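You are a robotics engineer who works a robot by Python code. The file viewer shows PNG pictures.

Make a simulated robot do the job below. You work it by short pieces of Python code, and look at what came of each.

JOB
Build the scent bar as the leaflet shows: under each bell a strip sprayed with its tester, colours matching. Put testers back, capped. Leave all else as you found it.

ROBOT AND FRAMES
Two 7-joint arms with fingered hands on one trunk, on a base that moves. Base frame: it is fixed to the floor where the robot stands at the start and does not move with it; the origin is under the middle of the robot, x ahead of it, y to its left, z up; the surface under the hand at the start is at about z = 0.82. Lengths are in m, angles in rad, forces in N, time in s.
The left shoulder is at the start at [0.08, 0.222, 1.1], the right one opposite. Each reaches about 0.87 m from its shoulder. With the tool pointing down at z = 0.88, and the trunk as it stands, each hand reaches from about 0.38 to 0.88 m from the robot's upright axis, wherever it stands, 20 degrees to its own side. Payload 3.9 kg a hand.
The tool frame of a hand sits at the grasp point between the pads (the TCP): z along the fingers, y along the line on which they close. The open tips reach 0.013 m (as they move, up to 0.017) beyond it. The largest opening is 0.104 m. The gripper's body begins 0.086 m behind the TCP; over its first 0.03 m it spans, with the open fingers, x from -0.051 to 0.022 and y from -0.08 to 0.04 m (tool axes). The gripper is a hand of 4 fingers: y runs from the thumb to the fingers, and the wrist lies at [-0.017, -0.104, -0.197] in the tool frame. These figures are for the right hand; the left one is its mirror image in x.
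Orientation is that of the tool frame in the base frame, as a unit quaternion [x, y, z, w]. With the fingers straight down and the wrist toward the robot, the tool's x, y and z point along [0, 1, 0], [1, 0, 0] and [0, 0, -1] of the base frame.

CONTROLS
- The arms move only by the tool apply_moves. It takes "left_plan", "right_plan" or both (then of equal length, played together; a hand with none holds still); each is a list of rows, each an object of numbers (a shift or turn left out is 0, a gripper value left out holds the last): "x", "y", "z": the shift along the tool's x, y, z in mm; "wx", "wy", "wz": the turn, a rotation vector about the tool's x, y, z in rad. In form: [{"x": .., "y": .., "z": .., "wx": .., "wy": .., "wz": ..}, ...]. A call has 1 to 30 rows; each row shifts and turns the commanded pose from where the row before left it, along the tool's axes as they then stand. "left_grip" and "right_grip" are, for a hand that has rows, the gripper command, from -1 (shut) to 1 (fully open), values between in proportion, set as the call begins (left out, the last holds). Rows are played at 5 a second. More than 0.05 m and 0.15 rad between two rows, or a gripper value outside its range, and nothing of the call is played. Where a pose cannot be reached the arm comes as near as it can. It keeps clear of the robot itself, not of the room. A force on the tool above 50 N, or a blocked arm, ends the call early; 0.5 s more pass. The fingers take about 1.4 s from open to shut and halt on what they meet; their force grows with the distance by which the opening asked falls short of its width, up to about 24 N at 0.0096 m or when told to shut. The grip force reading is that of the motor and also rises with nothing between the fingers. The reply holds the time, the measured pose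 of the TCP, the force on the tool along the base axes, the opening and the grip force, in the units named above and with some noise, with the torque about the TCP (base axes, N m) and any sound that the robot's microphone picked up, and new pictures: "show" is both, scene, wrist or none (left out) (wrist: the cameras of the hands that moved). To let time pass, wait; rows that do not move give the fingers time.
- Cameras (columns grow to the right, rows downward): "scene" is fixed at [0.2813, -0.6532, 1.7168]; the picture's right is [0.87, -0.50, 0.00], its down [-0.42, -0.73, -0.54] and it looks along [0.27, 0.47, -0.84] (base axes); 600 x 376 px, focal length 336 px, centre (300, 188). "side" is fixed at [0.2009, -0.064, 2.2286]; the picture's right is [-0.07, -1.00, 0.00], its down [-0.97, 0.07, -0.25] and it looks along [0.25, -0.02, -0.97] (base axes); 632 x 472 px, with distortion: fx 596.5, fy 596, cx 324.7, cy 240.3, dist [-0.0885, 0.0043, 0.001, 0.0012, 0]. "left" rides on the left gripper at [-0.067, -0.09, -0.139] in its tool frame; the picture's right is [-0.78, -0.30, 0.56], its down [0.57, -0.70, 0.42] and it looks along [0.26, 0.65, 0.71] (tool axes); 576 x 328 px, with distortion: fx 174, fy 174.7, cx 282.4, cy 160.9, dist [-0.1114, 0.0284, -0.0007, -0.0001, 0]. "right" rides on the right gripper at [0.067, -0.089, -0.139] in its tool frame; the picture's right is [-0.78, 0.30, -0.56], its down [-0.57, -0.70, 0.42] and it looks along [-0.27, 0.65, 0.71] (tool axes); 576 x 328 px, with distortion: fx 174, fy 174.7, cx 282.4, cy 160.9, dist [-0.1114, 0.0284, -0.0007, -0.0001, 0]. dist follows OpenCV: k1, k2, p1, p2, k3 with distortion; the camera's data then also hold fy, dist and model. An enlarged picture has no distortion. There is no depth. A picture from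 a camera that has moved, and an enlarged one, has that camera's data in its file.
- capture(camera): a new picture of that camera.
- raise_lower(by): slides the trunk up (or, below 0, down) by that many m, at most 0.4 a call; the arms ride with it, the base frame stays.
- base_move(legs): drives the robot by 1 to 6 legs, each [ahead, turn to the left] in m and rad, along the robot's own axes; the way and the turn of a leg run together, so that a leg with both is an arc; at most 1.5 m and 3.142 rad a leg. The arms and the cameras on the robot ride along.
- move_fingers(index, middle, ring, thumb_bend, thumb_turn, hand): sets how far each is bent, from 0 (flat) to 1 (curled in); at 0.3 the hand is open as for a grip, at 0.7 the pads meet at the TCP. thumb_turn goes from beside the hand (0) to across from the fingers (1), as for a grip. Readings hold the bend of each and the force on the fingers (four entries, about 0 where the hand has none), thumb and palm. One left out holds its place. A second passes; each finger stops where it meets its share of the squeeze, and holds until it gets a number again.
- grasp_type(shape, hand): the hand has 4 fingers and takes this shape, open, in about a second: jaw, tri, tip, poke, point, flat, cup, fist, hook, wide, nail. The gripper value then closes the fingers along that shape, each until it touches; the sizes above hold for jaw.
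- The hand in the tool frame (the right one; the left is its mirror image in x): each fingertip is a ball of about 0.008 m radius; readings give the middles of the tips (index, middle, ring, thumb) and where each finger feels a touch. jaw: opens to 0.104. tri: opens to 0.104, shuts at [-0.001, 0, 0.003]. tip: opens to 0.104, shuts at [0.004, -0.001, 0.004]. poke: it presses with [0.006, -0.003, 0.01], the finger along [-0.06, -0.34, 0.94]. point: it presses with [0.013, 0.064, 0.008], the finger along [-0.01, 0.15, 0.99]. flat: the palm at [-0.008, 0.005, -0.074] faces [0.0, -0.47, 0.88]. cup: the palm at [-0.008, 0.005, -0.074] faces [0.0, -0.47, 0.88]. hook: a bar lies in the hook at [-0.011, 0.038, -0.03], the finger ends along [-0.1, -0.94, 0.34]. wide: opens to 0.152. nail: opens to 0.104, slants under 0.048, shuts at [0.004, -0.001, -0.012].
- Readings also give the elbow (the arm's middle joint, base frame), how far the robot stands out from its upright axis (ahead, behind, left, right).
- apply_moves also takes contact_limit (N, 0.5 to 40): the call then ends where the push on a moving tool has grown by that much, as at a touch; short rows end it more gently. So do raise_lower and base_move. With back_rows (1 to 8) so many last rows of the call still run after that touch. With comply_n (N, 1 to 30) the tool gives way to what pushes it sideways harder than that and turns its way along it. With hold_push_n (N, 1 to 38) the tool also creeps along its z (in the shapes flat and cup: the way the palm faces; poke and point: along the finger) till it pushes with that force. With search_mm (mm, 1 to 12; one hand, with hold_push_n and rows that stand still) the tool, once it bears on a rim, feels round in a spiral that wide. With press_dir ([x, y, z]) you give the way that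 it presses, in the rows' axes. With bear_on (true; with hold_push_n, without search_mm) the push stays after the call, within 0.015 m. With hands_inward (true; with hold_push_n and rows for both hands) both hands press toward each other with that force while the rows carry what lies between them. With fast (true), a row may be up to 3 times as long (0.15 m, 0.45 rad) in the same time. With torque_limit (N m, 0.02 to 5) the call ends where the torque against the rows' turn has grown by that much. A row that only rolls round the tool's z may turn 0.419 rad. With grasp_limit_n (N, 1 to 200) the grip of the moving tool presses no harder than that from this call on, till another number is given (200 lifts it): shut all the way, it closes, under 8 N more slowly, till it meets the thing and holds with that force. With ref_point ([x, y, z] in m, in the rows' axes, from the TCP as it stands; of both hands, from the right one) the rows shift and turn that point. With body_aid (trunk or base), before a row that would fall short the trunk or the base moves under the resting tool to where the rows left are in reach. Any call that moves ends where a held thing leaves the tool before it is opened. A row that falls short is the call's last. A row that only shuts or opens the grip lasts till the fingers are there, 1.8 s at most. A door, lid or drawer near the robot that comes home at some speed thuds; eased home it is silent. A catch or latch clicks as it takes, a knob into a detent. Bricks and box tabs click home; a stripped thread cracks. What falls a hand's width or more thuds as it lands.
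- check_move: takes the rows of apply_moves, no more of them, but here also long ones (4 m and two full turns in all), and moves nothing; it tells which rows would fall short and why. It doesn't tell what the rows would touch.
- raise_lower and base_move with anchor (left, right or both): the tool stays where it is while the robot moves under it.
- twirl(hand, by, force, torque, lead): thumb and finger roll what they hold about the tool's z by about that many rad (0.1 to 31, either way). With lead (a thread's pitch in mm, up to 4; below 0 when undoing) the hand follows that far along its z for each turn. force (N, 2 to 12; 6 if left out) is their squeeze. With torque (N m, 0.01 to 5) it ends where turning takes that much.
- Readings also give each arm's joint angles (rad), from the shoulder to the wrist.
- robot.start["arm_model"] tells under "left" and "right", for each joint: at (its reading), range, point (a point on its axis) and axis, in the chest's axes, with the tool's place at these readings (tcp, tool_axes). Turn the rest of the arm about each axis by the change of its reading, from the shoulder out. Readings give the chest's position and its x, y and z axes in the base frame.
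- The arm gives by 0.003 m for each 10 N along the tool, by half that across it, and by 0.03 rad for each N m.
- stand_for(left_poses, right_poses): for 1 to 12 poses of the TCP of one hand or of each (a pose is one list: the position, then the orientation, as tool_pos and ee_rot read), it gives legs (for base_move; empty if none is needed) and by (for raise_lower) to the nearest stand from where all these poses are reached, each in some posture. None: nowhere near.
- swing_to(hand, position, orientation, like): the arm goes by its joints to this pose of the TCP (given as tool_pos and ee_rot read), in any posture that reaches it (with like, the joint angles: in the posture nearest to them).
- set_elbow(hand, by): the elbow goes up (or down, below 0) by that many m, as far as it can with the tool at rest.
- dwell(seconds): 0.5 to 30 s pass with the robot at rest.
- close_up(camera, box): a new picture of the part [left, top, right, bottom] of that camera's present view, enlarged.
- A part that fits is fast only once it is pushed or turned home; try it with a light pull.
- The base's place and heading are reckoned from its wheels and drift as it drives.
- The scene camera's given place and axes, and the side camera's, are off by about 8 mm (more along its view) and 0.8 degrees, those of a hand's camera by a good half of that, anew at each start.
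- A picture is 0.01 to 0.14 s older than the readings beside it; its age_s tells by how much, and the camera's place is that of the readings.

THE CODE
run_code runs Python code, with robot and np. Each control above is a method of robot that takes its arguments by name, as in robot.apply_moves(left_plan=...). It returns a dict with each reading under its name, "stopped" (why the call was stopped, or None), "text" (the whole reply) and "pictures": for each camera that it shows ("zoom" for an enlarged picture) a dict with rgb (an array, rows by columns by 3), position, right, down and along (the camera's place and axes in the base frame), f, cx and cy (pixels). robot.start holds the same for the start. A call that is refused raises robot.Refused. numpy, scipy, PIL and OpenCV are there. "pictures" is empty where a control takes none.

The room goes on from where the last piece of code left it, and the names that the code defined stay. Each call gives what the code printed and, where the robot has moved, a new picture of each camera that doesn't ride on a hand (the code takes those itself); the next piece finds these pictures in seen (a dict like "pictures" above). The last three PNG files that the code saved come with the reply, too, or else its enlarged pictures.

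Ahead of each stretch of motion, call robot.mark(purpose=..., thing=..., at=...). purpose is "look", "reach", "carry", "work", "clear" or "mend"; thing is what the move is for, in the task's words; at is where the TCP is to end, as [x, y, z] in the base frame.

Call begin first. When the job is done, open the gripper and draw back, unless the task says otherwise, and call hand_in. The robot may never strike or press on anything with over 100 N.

Request:
begin()

```text
The code runs in /workdir/runs/start0.
t: 0.0
left_tool_pos: [0.5019, 0.3397, 1.0743]
left_ee_rot: [0.707, 0.707, 0.0, 0.0]
left_ft_force: [0.3, -0.2, 0.0]
left_torque: [0.0, -0.01, -0.01]
left_opening: 0.1038
left_gripper_force: 0.1
left_shape: jaw
left_bend: [0.3, 0.3, 0.3, 0.3, 0.98]
left_finger forces: [0.0, 0.0, 0.0, 0.1, 0.1, 0.1]
left_fingertips: [[-0.0119, 0.0589, 0.0024], [0.0113, 0.0599, 0.004], [0.0356, 0.0603, -0.0001], [-0.0003, -0.0603, 0.0016]]
left_joint angles: [0.531, 0.942, 0.229, 2.213, 1.018, -1.995, 0.543]
left_elbow: [0.2212, 0.4481, 0.9789]
right_tool_pos: [0.5033, -0.0475, 0.9807]
right_ee_rot: [0.707, 0.707, 0.0, 0.0]
right_ft_force: [-0.3, 0.4, -0.1]
right_torque: [-0.01, 0.0, -0.03]
right_opening: 0.1037
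right_gripper_force: 0.1
right_shape: jaw
right_bend: [0.3, 0.3, 0.3, 0.3, 0.98]
right_finger forces: [0.1, 0.0, 0.0, 0.1, 0.0, 0.1]
right_fingertips: [[0.0118, 0.0594, 0.003], [-0.011, 0.0599, 0.0032], [-0.0352, 0.0593, -0.0004], [-0.0001, -0.0597, 0.0011]]
right_joint angles: [1.316, 1.009, -0.895, 2.009, -2.054, 1.604, -1.951]
right_elbow: [0.3248, -0.3939, 1.1219]
trunk travel left (down, up): [-0.55, 0.39]
robot x, y, heading: [0.0021, -0.0009, -0.004]
stands out: [0.58, 0.235, 0.527, 0.464]
chest position: [0.0011, 0.0011, 1.0972]
chest axes: [[1.0, 0.0, -0.0002], [0.0, 1.0, -0.0001], [0.0002, 0.0001, 1.0]]
at 0 s; pictures: scene, side
```

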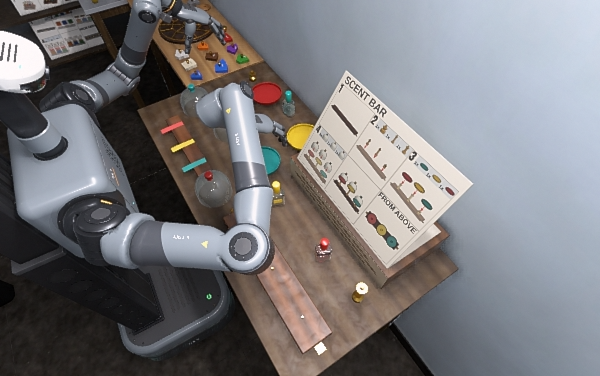

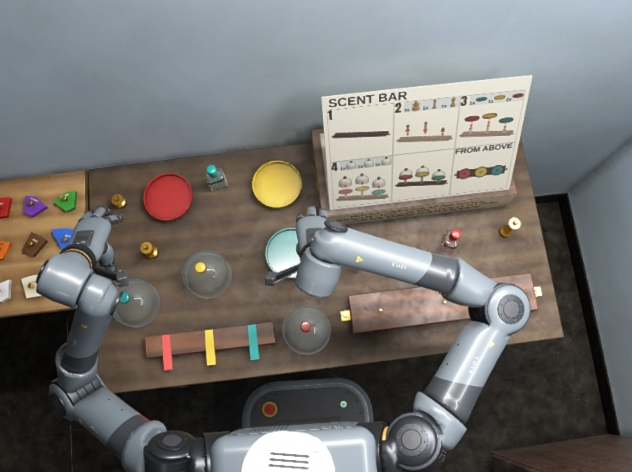

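```python
from PIL import Image
import os, json
print(os.getcwd())
print(robot.start.keys())
def save(p,name,scale=1):
    im=Image.fromarray(p['rgb'])
    if scale!=1: im=im.resize((int(im.width*scale),int(im.height*scale)),Image.LANCZOS)
    im.save(name)
r=robot.close_up(camera='side',box=[315,70,540,220]); z1=r['pictures']['zoom']; print({k:v for k,v in z1.items() if k!='rgb'}, z1['rgb'].shape)
save(z1,'a.png')
r=robot.close_up(camera='scene',box=[285,60,485,290]); z2=r['pictures']['zoom']; save(z2,'b.png'); print(z2['rgb'].shape)
print(r['text'])
```

```text
/workdir/runs/start0
dict_keys(['stopped', 'text', 't', 'left_tool_pos', 'left_ee_rot', 'left_ft_force', 'left_torque', 'left_opening', 'left_gripper_force', 'left_shape', 'left_bend', 'left_finger forces', 'left_fingertips', 'left_joint angles', 'left_elbow', 'right_tool_pos', 'right_ee_rot', 'right_ft_force', 'right_torque', 'right_opening', 'right_gripper_force', 'right_shape', 'right_bend', 'right_finger forces', 'right_fingertips', 'right_joint angles', 'right_elbow', 'trunk travel left (down, up)', 'robot x, y, heading', 'stands out', 'chest position', 'chest axes', 'pictures', 'arm_model'])
{'position': array([ 0.2009, -0.064 ,  2.2286]), 'right': array([-0.0727, -0.9974,  0.    ]), 'down': array([-0.9665,  0.0705, -0.2467]), 'along': array([ 0.246 , -0.0179, -0.9691]), 'f': 1644.9, 'cx': 27.1, 'cy': 503.9, 'age_s': 0.089} (472, 632, 3)
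(376, 600, 3)
1.63 times; it has an f, cx and cy of its own
at 0 s; pictures: a.png, b.png
```

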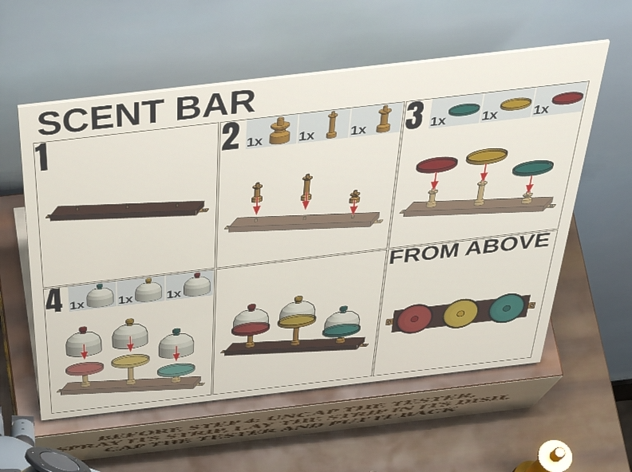

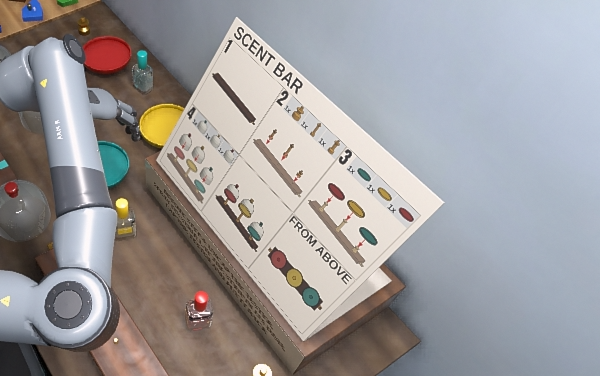

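```python
def zoom(cam,box,name=None,scale=1.5):
    r=robot.close_up(camera=cam,box=[int(b) for b in box]); z=r['pictures']['zoom']
    if name: save(z,name,scale)
    return z
z=zoom('side',[320,170,530,240],'a.png',2)
z=zoom('side',[385,90,465,150],'b.png',1.7)
z=zoom('side',[450,85,530,145],'c.png',1.7)
```

```text
at 0 s; pictures: a.png, b.png, c.png
```

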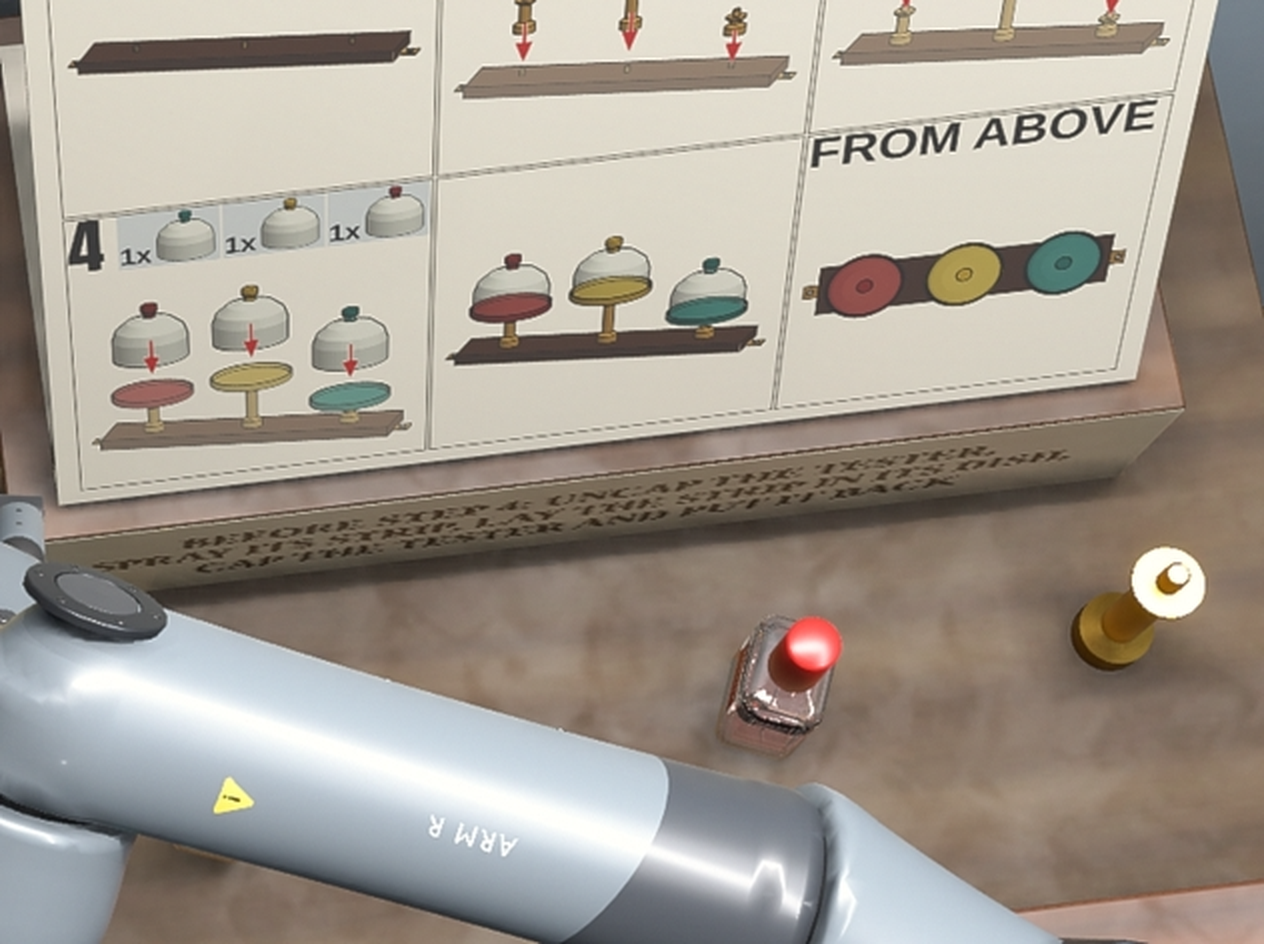

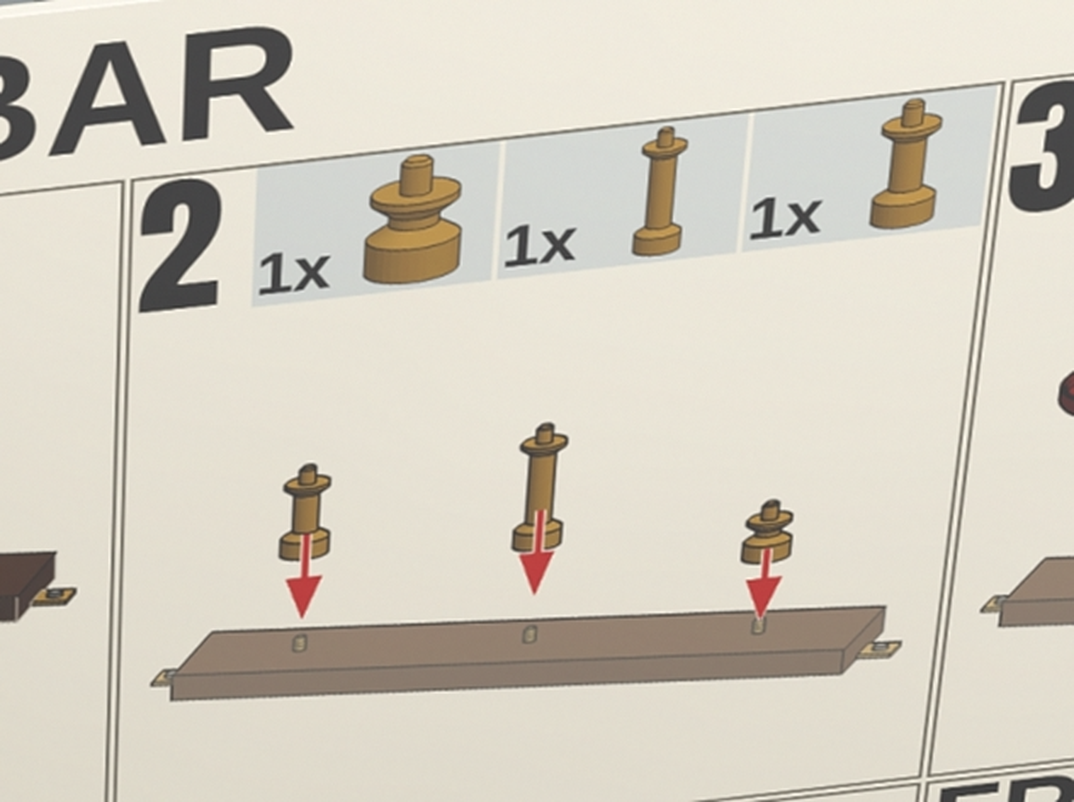

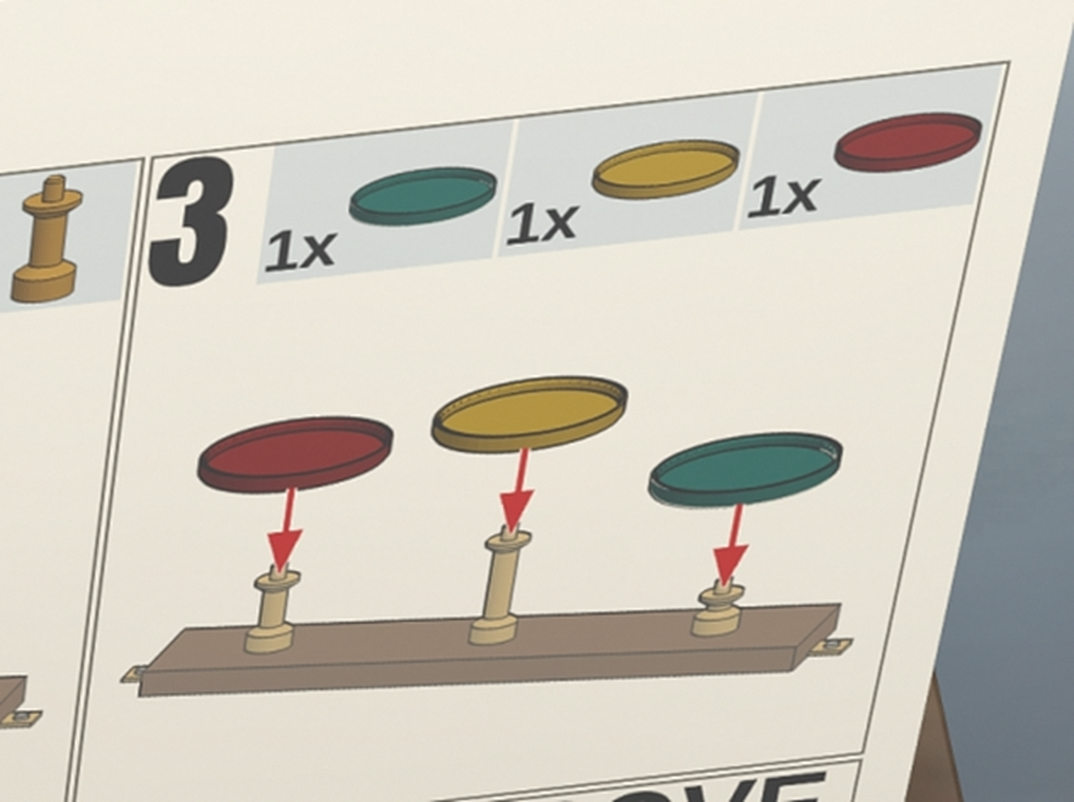

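```python
z=zoom('side',[90,150,240,270],'a.png',2)
z=zoom('side',[100,240,270,380],'b.png',2)
z=zoom('side',[230,150,400,370],'c.png',2)
```

```text
at 0 s; pictures: a.png, b.png, c.png
```

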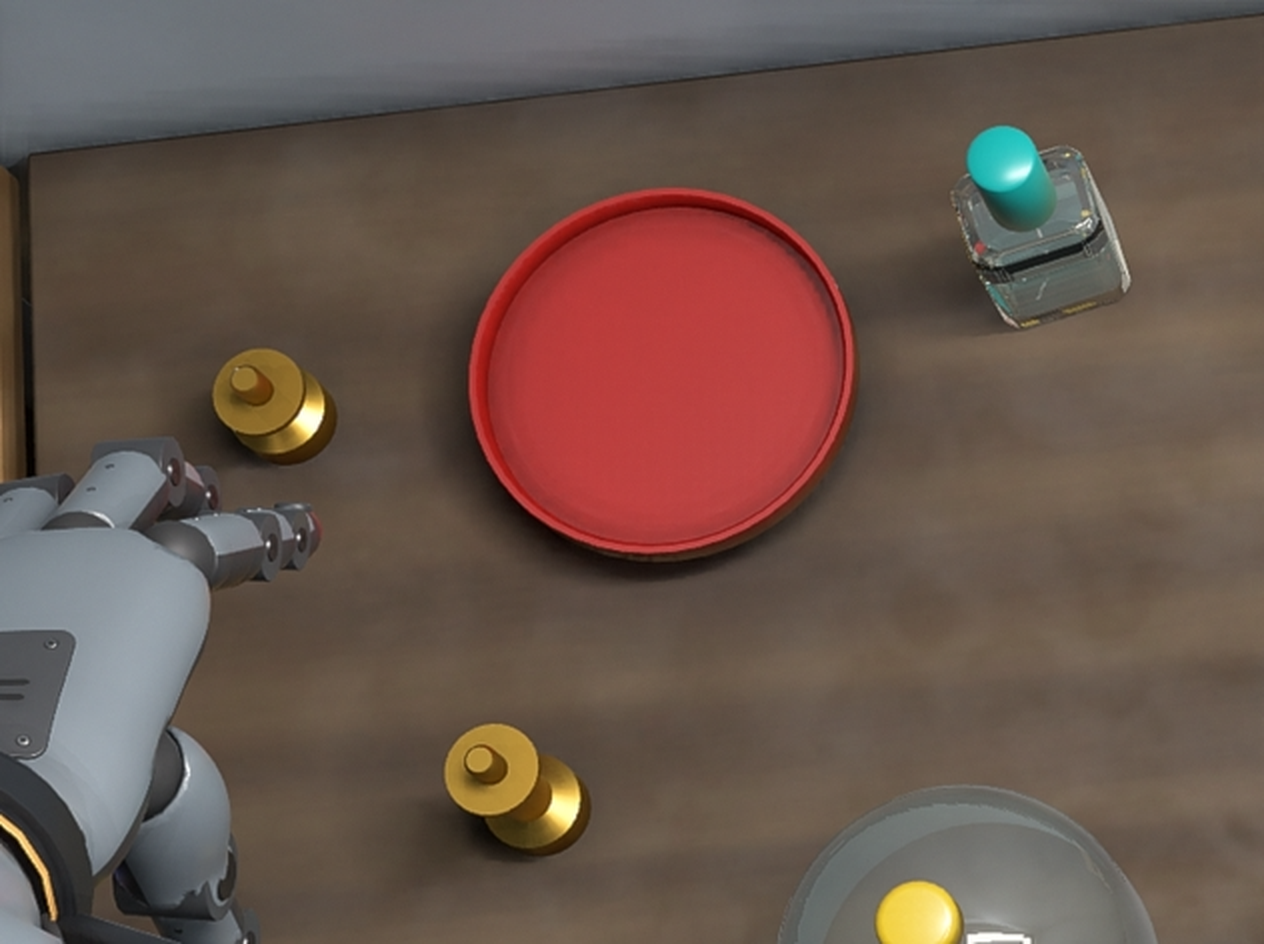

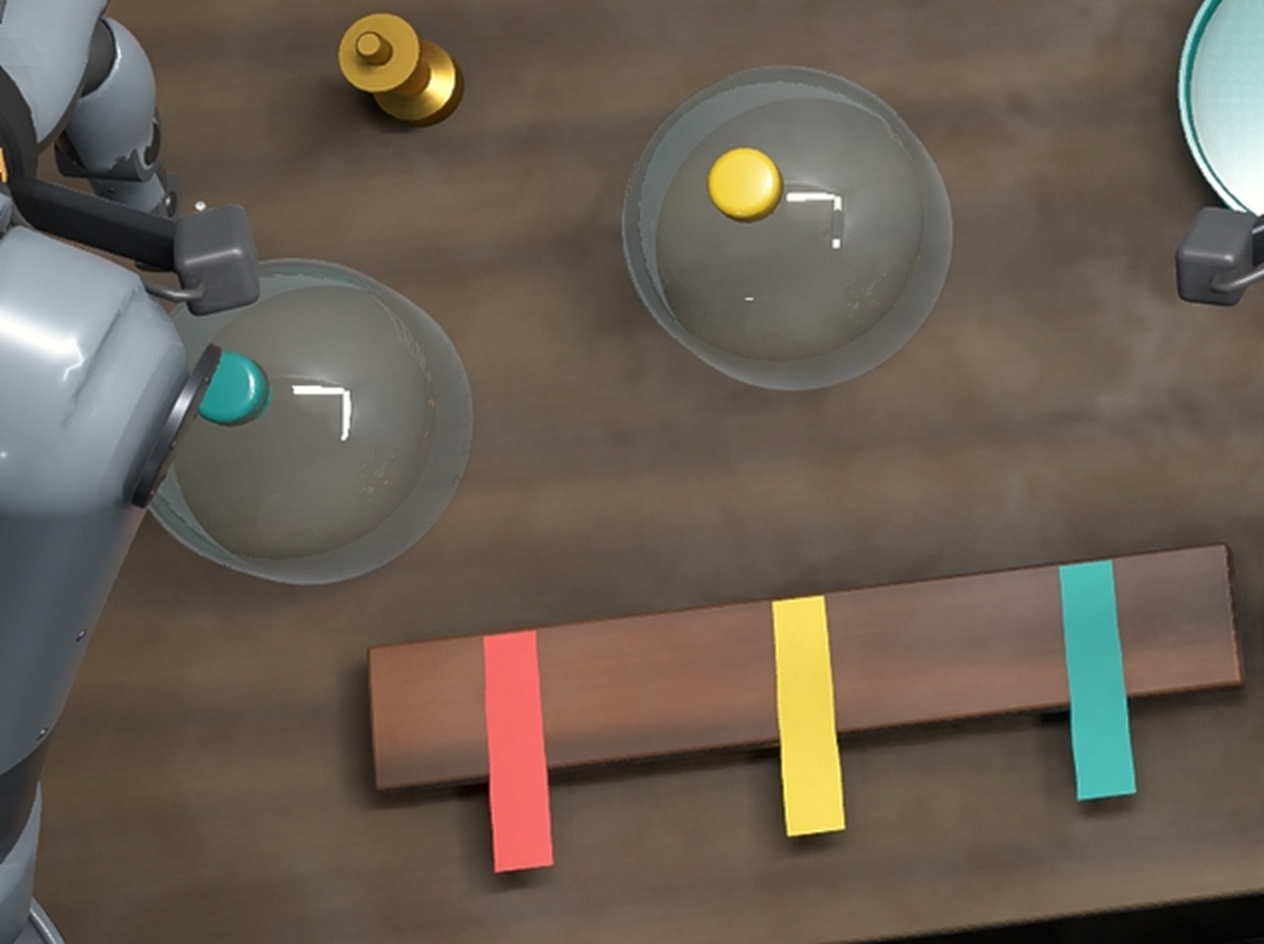

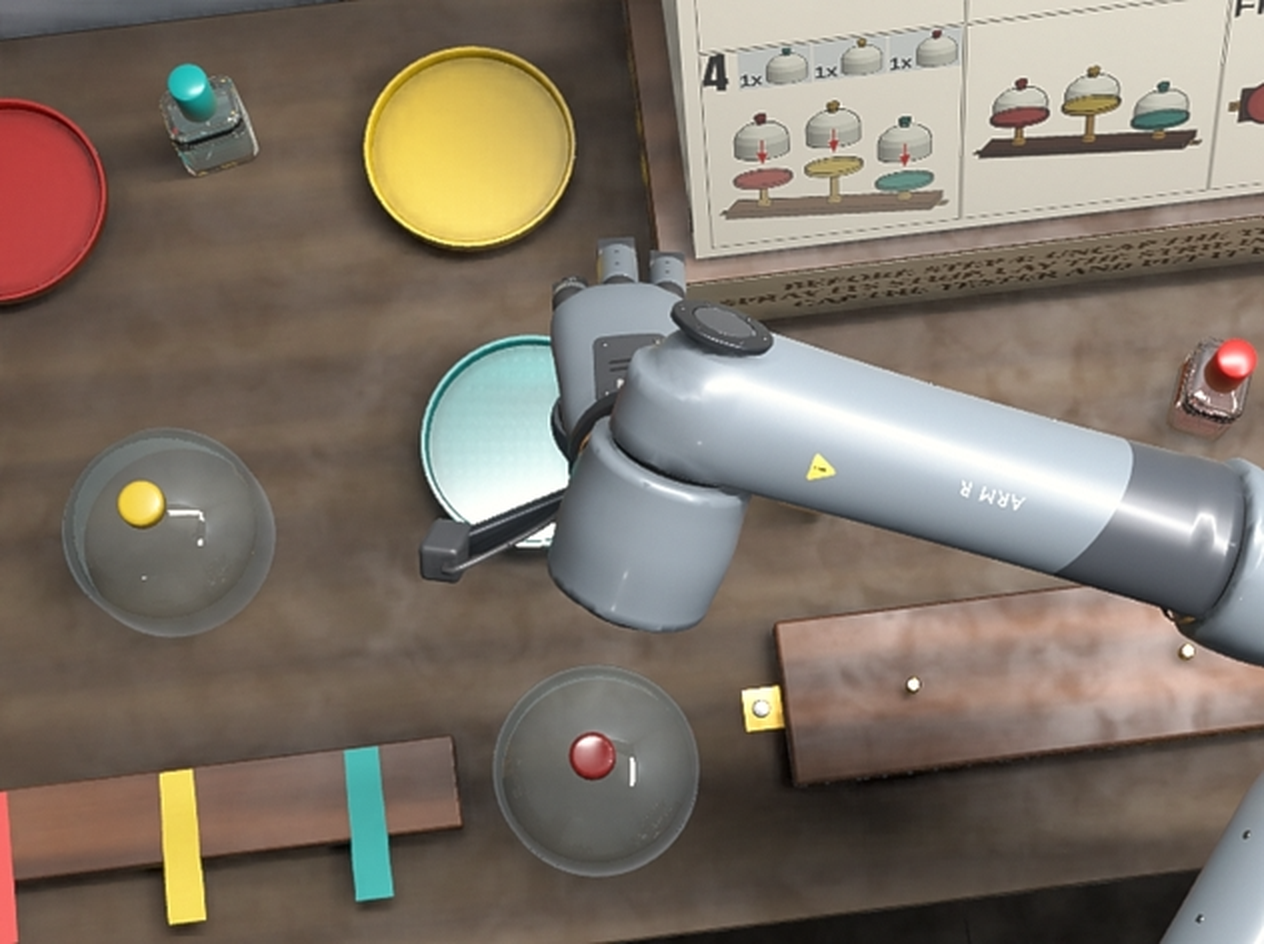

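```python
z=zoom('scene',[150,70,330,183],'a.png',2)
z=zoom('scene',[150,140,330,253],'b.png',2)
z=zoom('scene',[220,225,420,370],'c.png',2)
```

```text
at 0 s; pictures: a.png, b.png, c.png
```

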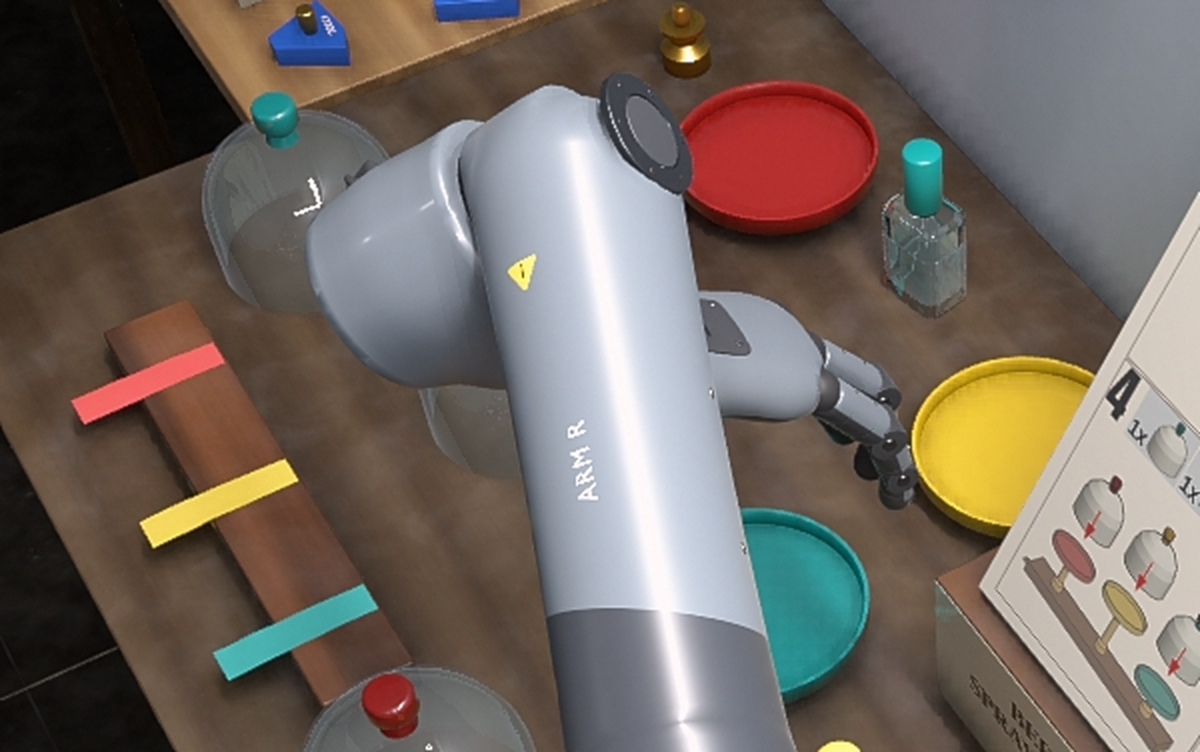

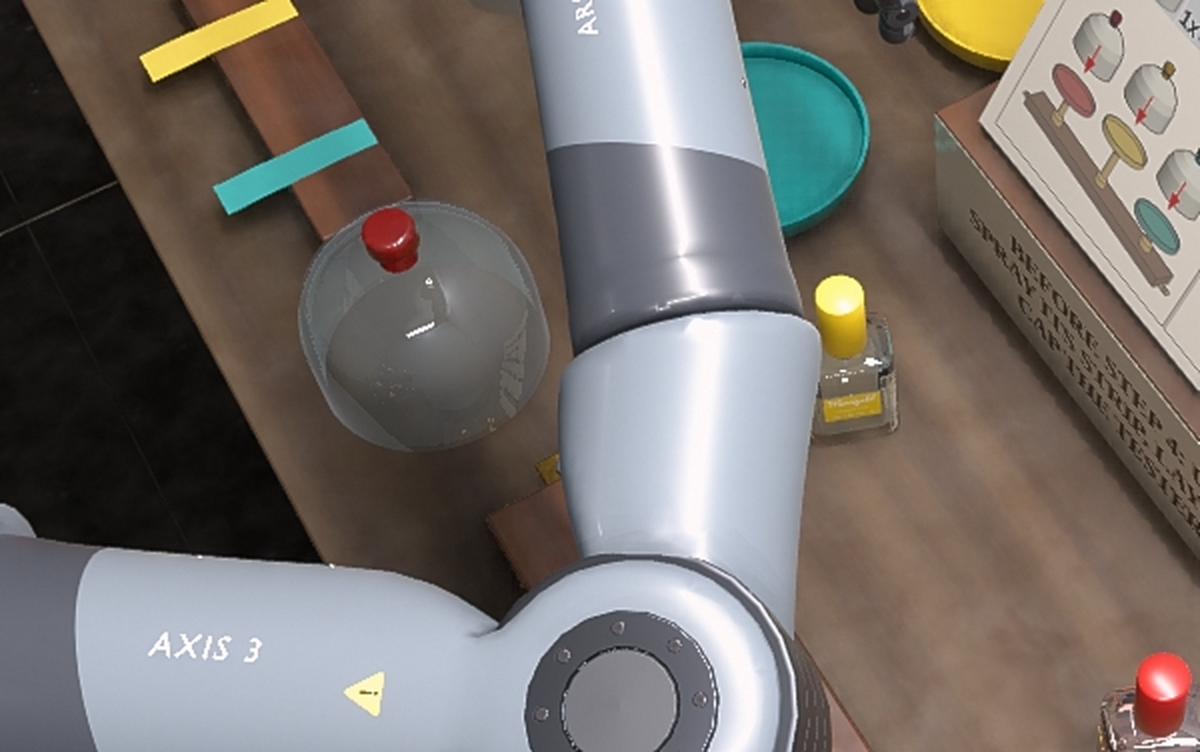

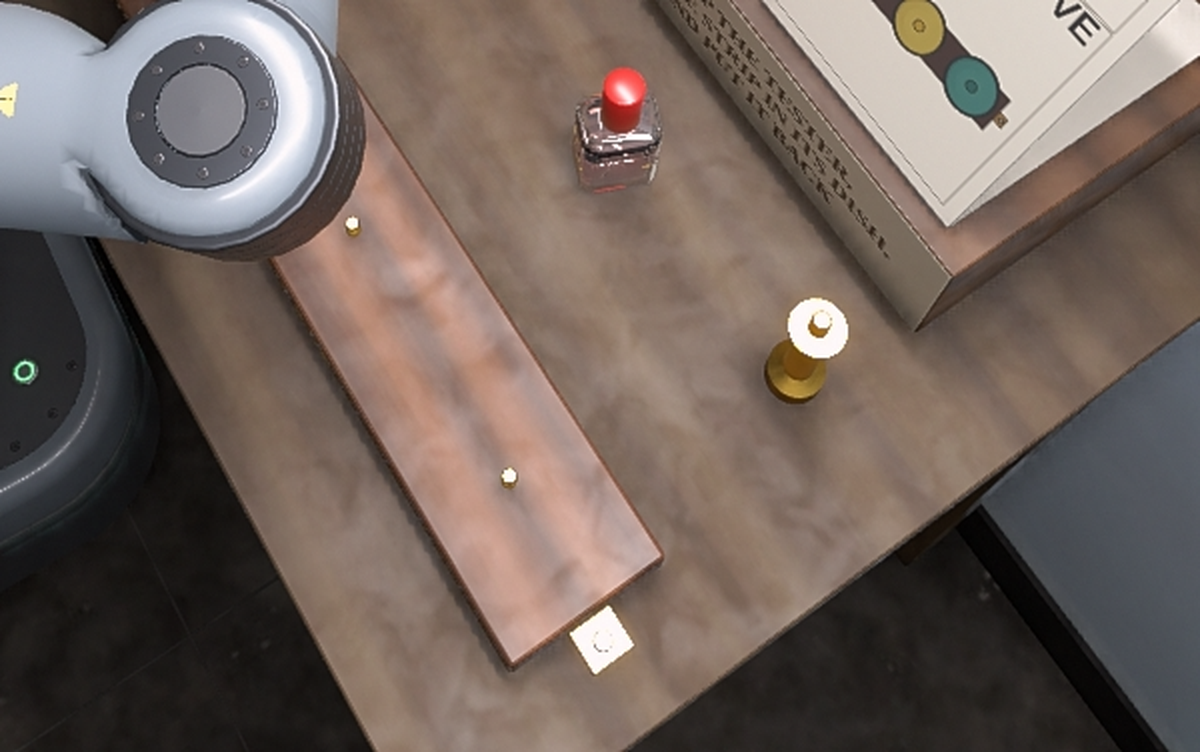

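```python
L0=robot.capture(camera='left')['pictures']['left']; R0=robot.capture(camera='right')['pictures']['right']
save(L0,'a.png',2); save(R0,'b.png',2)
print({k:v for k,v in L0.items() if k!='rgb'}); print({k:v for k,v in R0.items() if k!='rgb'})
for c in ['scene','side']: print({k:v for k,v in robot.start['pictures'][c].items() if k!='rgb'})
print(json.dumps(robot.start['arm_model'],default=lambda o:np.array(o).tolist()))
```

```text
{'position': array([0.4121, 0.2741, 1.2123]), 'right': array([-0.2964, -0.7754, -0.5577]), 'down': array([-0.7014,  0.573 , -0.4239]), 'along': array([ 0.6482,  0.2655, -0.7136]), 'f': 174.0, 'cx': 282.4, 'cy': 160.9, 'fy': 174.7, 'dist': array([-1.114e-01,  2.840e-02, -7.000e-04, -1.000e-04,  0.000e+00]), 'model': 'radial', 'age_s': 0.031}
{'position': array([0.4132, 0.0199, 1.1209]), 'right': array([ 0.296 , -0.7763,  0.5565]), 'down': array([-0.7017, -0.5721, -0.4248]), 'along': array([ 0.6482, -0.2647, -0.714 ]), 'f': 174.0, 'cx': 282.4, 'cy': 160.9, 'fy': 174.7, 'dist': array([-1.114e-01,  2.840e-02, -7.000e-04, -1.000e-04,  0.000e+00]), 'model': 'radial', 'age_s': 0.043}
{'position': array([ 0.2813, -0.6532,  1.7168]), 'right': array([ 0.8669, -0.4985,  0.    ]), 'down': array([-0.4186, -0.728 , -0.5429]), 'along': array([ 0.2707,  0.4707, -0.8398]), 'f': 335.6, 'cx': 300.0, 'cy': 188.0, 'age_s': 0.058}
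{'position': array([ 0.2009, -0.064 ,  2.2286]), 'right': array([-0.0727, -0.9974,  0.    ]), 'down': array([-0.9665,  0.0705, -0.2467]), 'along': array([ 0.246 , -0.0179, -0.9691]), 'f': 596.5, 'cx': 324.7, 'cy': 240.3, 'fy': 596.0, 'dist': array([-0.0885,  0.0043,  0.001 ,  0.0012,  0.    ]), 'model': 'radial', 'age_s': 0.089}
{"left": {"at": [0.52988, 0.94213, 0.22777, 2.21343, 1.01823, -1.99474, 0.54297], "range": [[-1.15192, 2.96706], [-0.40143, 2.56563], [-2.56563, 2.56563], [0.03491, 2.51327], [-2.86234, 2.86234], [-2.00713, 2.00713], [-3.00197, 3.00197]], "point": [[0.0698, 0.1535, 0.0001], [0.0802, 0.2221, 0.0028], [0.1153, 0.2895, -0.0391], [0.2203, 0.4464, -0.118], [0.2847, 0.4134, -0.0311], [0.3971, 0.357, 0.173], [0.4302, 0.357, 0.1291]], "axis": [[0.0001, -0.9553, -0.2956], [0.8628, -0.1494, 0.483], [-0.4048, -0.7764, 0.4831], [0.4898, -0.6302, -0.6024], [-0.3755, 0.471, -0.7982], [-0.4126, -0.8561, -0.3111], [-0.602, -0.0001, 0.7985]], "slides": [false, false, false, false, false, false, false], "tcp": [0.5016, 0.3402, -0.0235], "tool_axes": [[-0.0001, 1.0, 0.0001], [1.0, 0.0001, 0.0002], [0.0002, 0.0001, -1.0]]}, "right": {"at": [1.31511, 1.00897, -0.89518, 2.00835, -2.0539, 1.60378, -1.95198], "range": [[-1.15192, 2.96706], [-0.40143, 2.56563], [-2.56563, 2.56563], [0.03491, 2.51327], [-2.86234, 2.86234], [-2.00713, 2.00713], [-3.00197, 3.00197]], "point": [[0.0698, -0.1536, 0.0001], [0.0897, -0.2186, 0.0147], [0.1534, -0.2775, 0.0155], [0.3214, -0.3938, 0.0257], [0.3796, -0.302, 0.0568], [0.3983, -0.0641, 0.0804], [0.4314, -0.0641, 0.0365]], "axis": [[-0.0001, -0.9554, 0.2955], [-0.2527, -0.2858, -0.9244], [0.7343, -0.6787, 0.0091], [-0.1968, -0.2, 0.9598], [0.2773, 0.9276, 0.2502], [-0.7413, 0.3723, -0.5585], [0.6017, -0.0001, -0.7987]], "slides": [false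, false, false, false, false, false, false], "tcp": [0.5027, -0.0473, -0.1161], "tool_axes": [[0.0003, 1.0, 0.0001], [1.0, -0.0003, -0.0002], [-0.0002, 0.0001, -1.0]]}}
at 0 s; pictures: a.png, b.png
```

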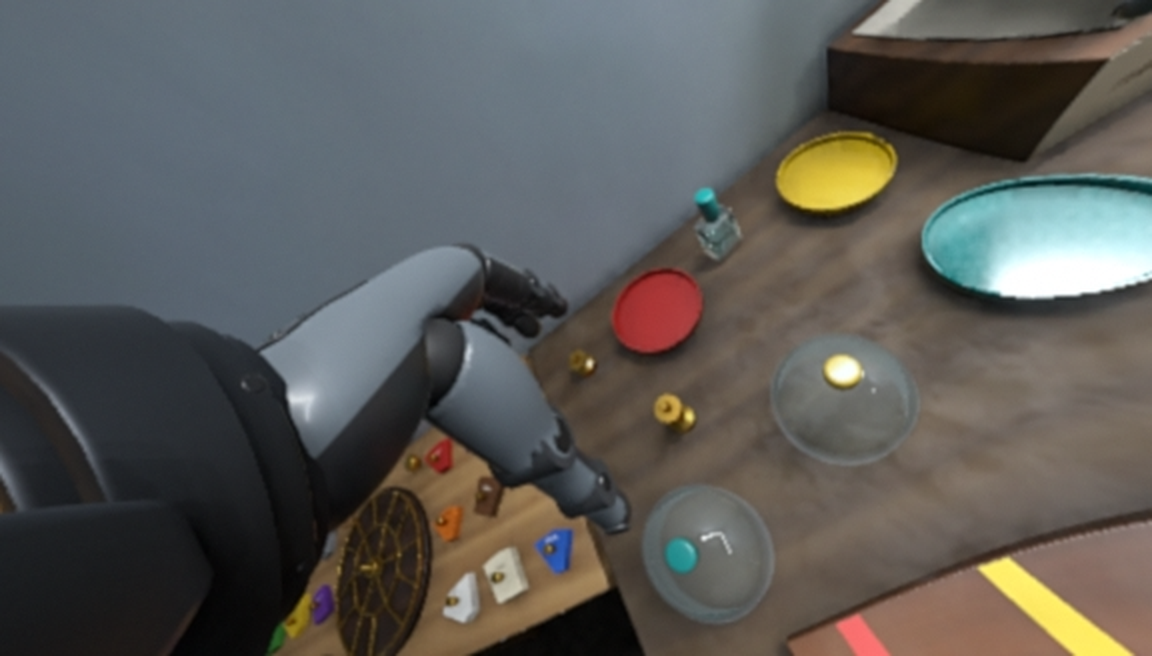

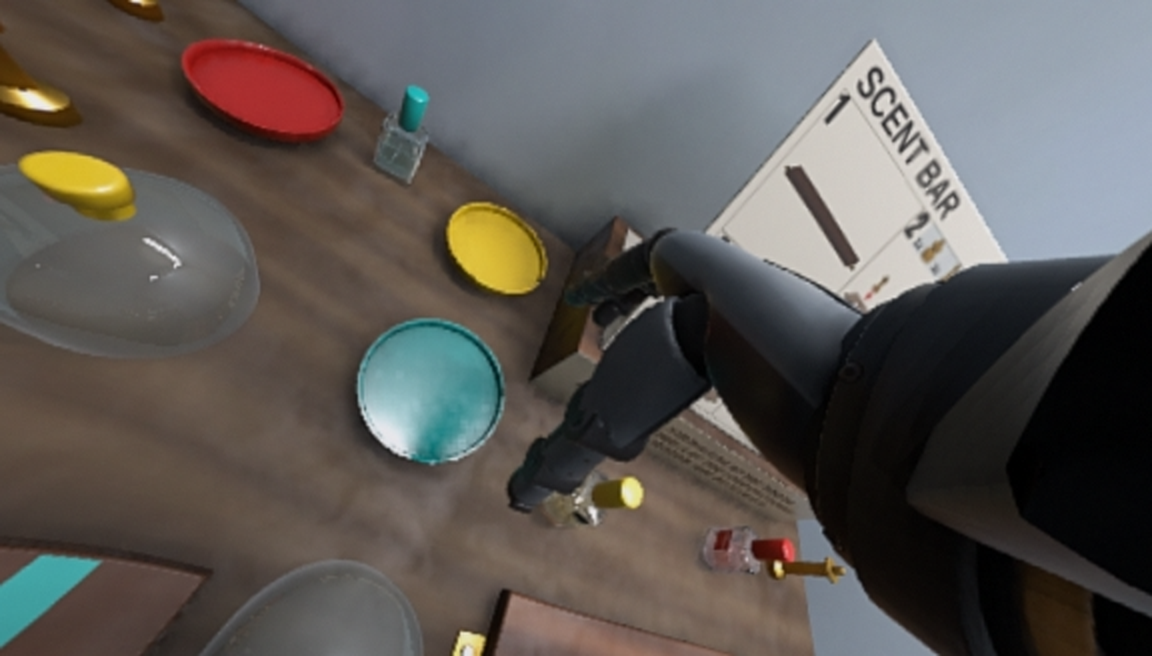

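```python
import cv2, pickle
from scipy.spatial.transform import Rotation as Rot
from scipy.optimize import least_squares
np.set_printoptions(precision=4,suppress=True,linewidth=160)
def camR(p): return np.array([p['right'],p['down'],p['along']],float).T
def ray(p,uv):
    u,v=uv; fy=p.get('fy',p['f'])
    if 'dist' in p:
        K=np.array([[p['f'],0,p['cx']],[0,fy,p['cy']],[0,0,1.]])
        x,y=cv2.undistortPointsIter(np.array([[[u,v]]],float),K,np.array(p['dist'],float),None,None,(3,100,1e-9))[0,0]
    else: x,y=(u-p['cx'])/p['f'],(v-p['cy'])/fy
    d=camR(p)@np.array([x,y,1.]); return np.array(p['position'],float),d/np.linalg.norm(d)
def proj(p,X):
    X=np.atleast_2d(X); c=(X-np.array(p['position']))@camR(p); x=c[:,0]/c[:,2]; y=c[:,1]/c[:,2]
    if 'dist' in p:
        k1,k2,p1,p2,k3=p['dist']; r2=x*x+y*y; k=1+k1*r2+k2*r2*r2+k3*r2**3
        x,y=x*k+2*p1*x*y+p2*(r2+2*x*x), y*k+p1*(r2+2*y*y)+2*p2*x*y
    return np.stack([p['f']*x+p['cx'],p.get('fy',p['f'])*y+p['cy']],1).squeeze()
def onz(p,uv,z):
    o,d=ray(p,uv); return o+d*(z-o[2])/d[2]
def tri(obs):
    A=np.zeros((3,3));b=np.zeros(3)
    for p,uv in obs:
        o,d=ray(p,uv); M=np.eye(3)-np.outer(d,d); A+=M;b+=M@o
    X=np.linalg.solve(A,b); return X,[np.linalg.norm(np.cross(X-ray(p,uv)[0],ray(p,uv)[1])) for p,uv in obs]
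S0=robot.start['pictures']
def zoomat(cam,X,w,name=None,scale=1.5,ref=None):
    ref=ref or (S0[cam] if cam in S0 else robot.capture(camera=cam)['pictures'][cam])
    u,v=proj(ref,X); H,W=ref['rgb'].shape[:2]; h=w*H/W
    l=min(max(u-w/2,0),W-w); t=min(max(v-h/2,0),H-h)
    return zoom(cam,[l,t,l+w,t+h],name,scale)
def mont(ps,name,cols=2,scale=1):
    ims=[Image.fromarray(p['rgb'] if isinstance(p,dict) else p) for p in ps]
    ims=[im.resize((int(im.width*scale),int(im.height*scale)),Image.LANCZOS) for im in ims]
    w=max(i.width for i in ims);h=max(i.height for i in ims); rows=(len(ims)+cols-1)//cols
    M=Image.new('RGB',(w*cols,h*rows))
    for k,im in enumerate(ims): M.paste(im,((k%cols)*w,(k//cols)*h))
    M.save(name)
za=zoom('right',[175,30,235,100],'a.png',2)
zb=zoom('right',[255,225,335,275],'b.png',2)
zc=zoom('right',[340,250,430,300],'c.png',2)
```

```text
at 0 s; pictures: a.png, b.png, c.png
```

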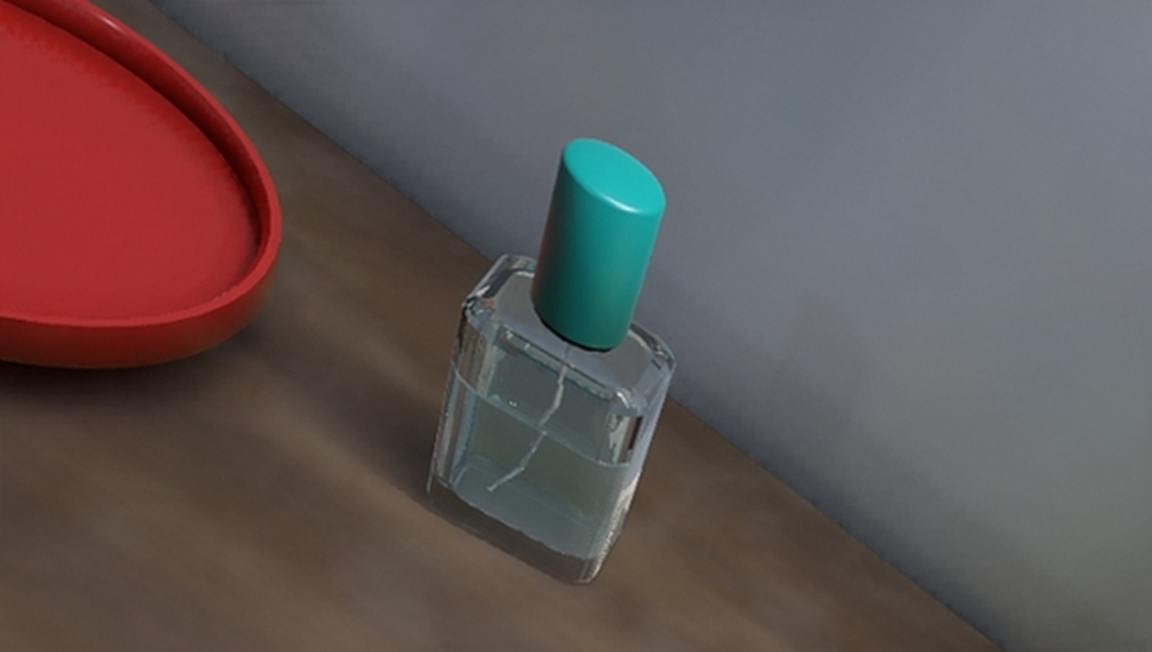

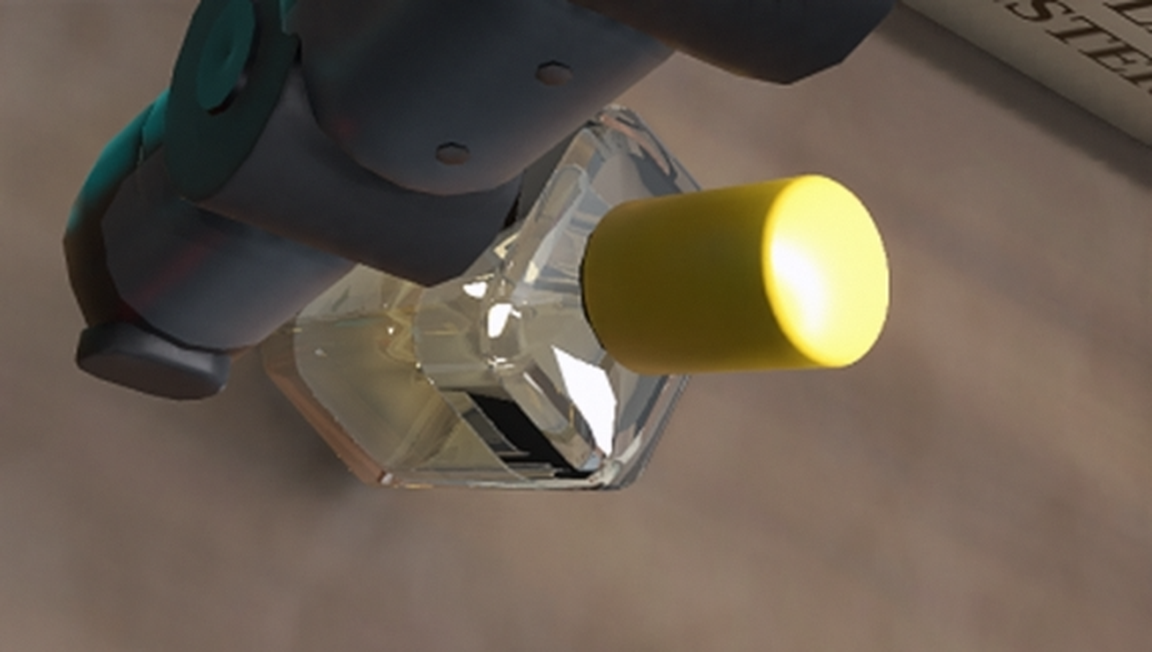

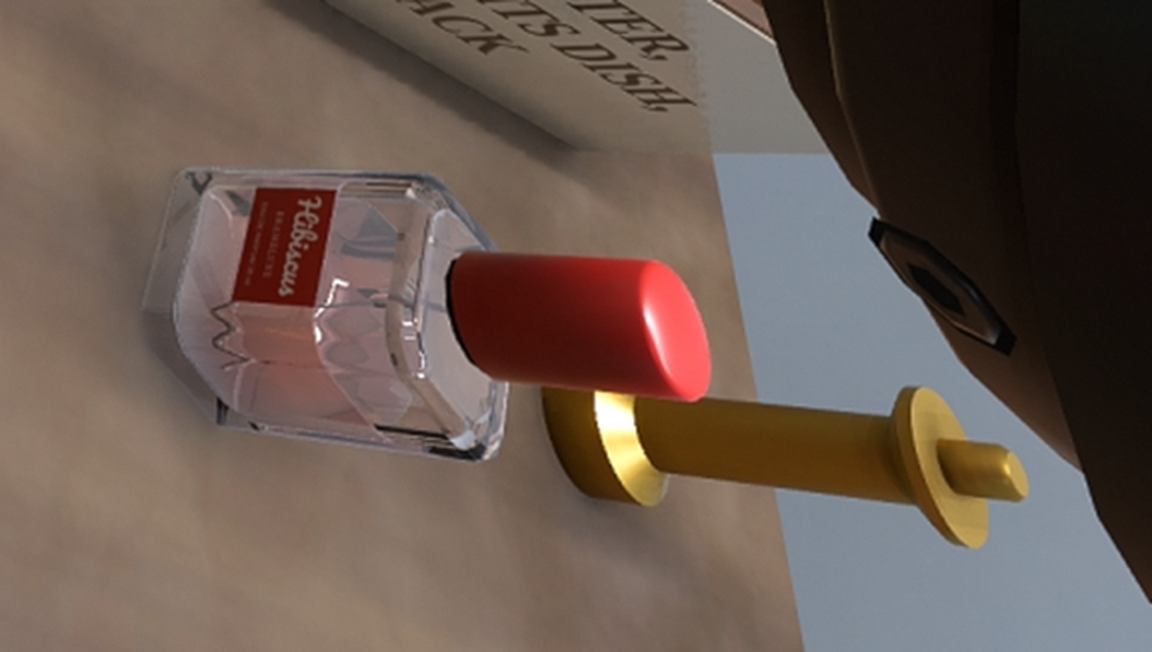

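```python
sd,sc=S0['side'],S0['scene']
rough={}
def T(name,obs):
    X,e=tri(obs); rough[name]=X; print(name,X,np.round(np.array(e)*1000,1))
h=lambda a,b:(a/2,b/2)
T('capT',[(sd,(212.5,169)),(sc,(288.5,93)),(L0,h(705,196)),(R0,h(417,94))])
T('capR',[(sd,(455.5,235)),(sc,(324.5,242)),(R0,h(788,551))])
T('capY',[(sc,(276,184)),(R0,h(631,492))])
T('postS',[(sd,(116.5,197)),(sc,(252,73)),(L0,h(577,360))])
T('postM',[(sd,(145,246)),(L0,h(665,405))])
T('postL',[(sd,(516,222)),(sc,(362,286.5)),(R0,h(842,573))])
T('knobT',[(sd,(124,298)),(sc,(191,86)),(L0,h(680,555))])
T('knobY',[(sd,(200.5,267)),(L0,h(843,371)),(R0,h(75,172))])
T('knobR',[(sd,(305.5,326.5)),(sc,(208.5,174.5))])
T('dishR',[(sd,(167.5,195.5)),(sc,(266.5,92.5)),(L0,h(657,310)),(R0,h(268,88))])
T('dishY',[(sd,(276.5,184)),(L0,h(838,170)),(R0,h(498,246))])
for n,uv in dict(pin1=(380,310),pin2=(444,302),dishT=(290,253),sR=(167,352),sY=(210,347),sT=(254,342),tabL=(345,315),tabR=(537,291)).items(): print(n,onz(sd,uv,0.83))
print(onz(sc,(302,317),0.84),onz(sc,(272,268),0.84))
```

```text
capT [0.7173 0.1671 0.9106] [11.2 12.   4.2  5.6]
capR [ 0.5218 -0.3816  0.9152] [ 6.3 10.2  7.1]
capY [ 0.4941 -0.1558  0.9156] [7.2 7.2]
postS [0.6887 0.4212 0.8312] [15.4 13.5  2. ]
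postM [0.5757 0.35   0.811 ] [4.2 4.2]
postL [ 0.5418 -0.5252  0.9074] [10.4 12.1  6. ]
knobT [0.4266 0.3735 0.9074] [8.6 5.7 3.2]
knobY [0.4875 0.198  0.9161] [5.5 7.7 2.8]
knobR [ 0.3366 -0.0324  0.9193] [5.4 5.4]
dishR [0.6843 0.2919 0.8325] [13.3 10.8  5.6  5.4]
dishY [0.6997 0.0202 0.8359] [6.6 9.7 5.1]
pin1 [ 0.3776 -0.2073  0.83  ]
pin2 [ 0.3851 -0.3603  0.83  ]
dishT [ 0.5305 -0.0042  0.83  ]
sR [0.3146 0.2965 0.83  ]
sY [0.3196 0.1953 0.83  ]
sT [0.3242 0.0921 0.83  ]
tabL [ 0.3719 -0.1242  0.83  ]
tabR [ 0.3942 -0.5874  0.83  ]
[ 0.3774 -0.4961  0.84  ] [ 0.3705 -0.3467  0.84  ]
at 0 s; pictures: none, as the robot has not moved
```

```python
from PIL import ImageDraw
REF={'side':sd,'scene':sc,'left':L0,'right':R0}
Z={}
def crop(p,X,half=100,out=400):
    # crop round the projection of X, as a picture with its own intrinsics
    u,v=proj(p,X); s=out/(2*half); 
    M=np.array([[s,0,-(u-half)*s],[0,s,-(v-half)*s]])
    q=dict(p); q['rgb']=cv2.warpAffine(p['rgb'],M,(out,out),flags=cv2.INTER_CUBIC)
    q['f']=p['f']*s; q['cx']=(p['cx']-(u-half))*s; q['cy']=(p['cy']-(v-half))*s
    if 'fy' in p: q['fy']=p['fy']*s
    return q
def view(cam,X,size=0.1,out=400,ref=None):
    ref=ref or REF[cam]
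    d=np.linalg.norm(np.array(X)-ref['position']); H,W=ref['rgb'].shape[:2]
    u,v=proj(ref,X)
    w=max(W/6,1.25*size/d*ref['f']*W/H*(1.0 if cam in('side','scene') else 1.5))
    z=zoomat(cam,X,min(w,W-1),ref=ref)
    dz=(np.array(X)-z['position'])@np.array(z['along'])
    return crop(z,X,half=size/2/dz*z['f'],out=out)
def sheet(items,name,cols=3):
    ims=[]
    for k,q in items:
        im=Image.fromarray(q['rgb'].copy()); d=ImageDraw.Draw(im); d.text((4,4),str(k),fill=(255,255,255)); ims.append(np.array(im))
    mont(ims,name,cols)
keys=[('capT','side'),('capT','scene'),('capT','left'),('capT','right'),('capR','side'),('capR','scene'),('capR','right'),('capY','scene'),('capY','right')]
for k in keys: Z[k]=view(k[1],rough[k[0]],0.08)
sheet([(k,Z[k]) for k in keys],'a.png')
keys=[('postS','side'),('postS','scene'),('postS','left'),('postM','side'),('postM','left'),('postM','right'),('postL','side'),('postL','scene'),('postL','right')]
rough['postM']=onz(sd,(145,246),0.87); rough['postS']=onz(sd,(116.5,197),0.85)
for k in keys: Z[k]=view(k[1],rough[k[0]],0.12)
sheet([(k,Z[k]) for k in keys],'b.png')
keys=[('knobT','side'),('knobT','scene'),('knobT','left'),('knobY','side'),('knobY','left'),('knobY','right'),('knobR','side'),('knobR','scene')]
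for k in keys: Z[k]=view(k[1],rough[k[0]],0.08)
sheet([(k,Z[k]) for k in keys],'c.png')
```

```text
at 0 s; pictures: a.png, b.png, c.png
```

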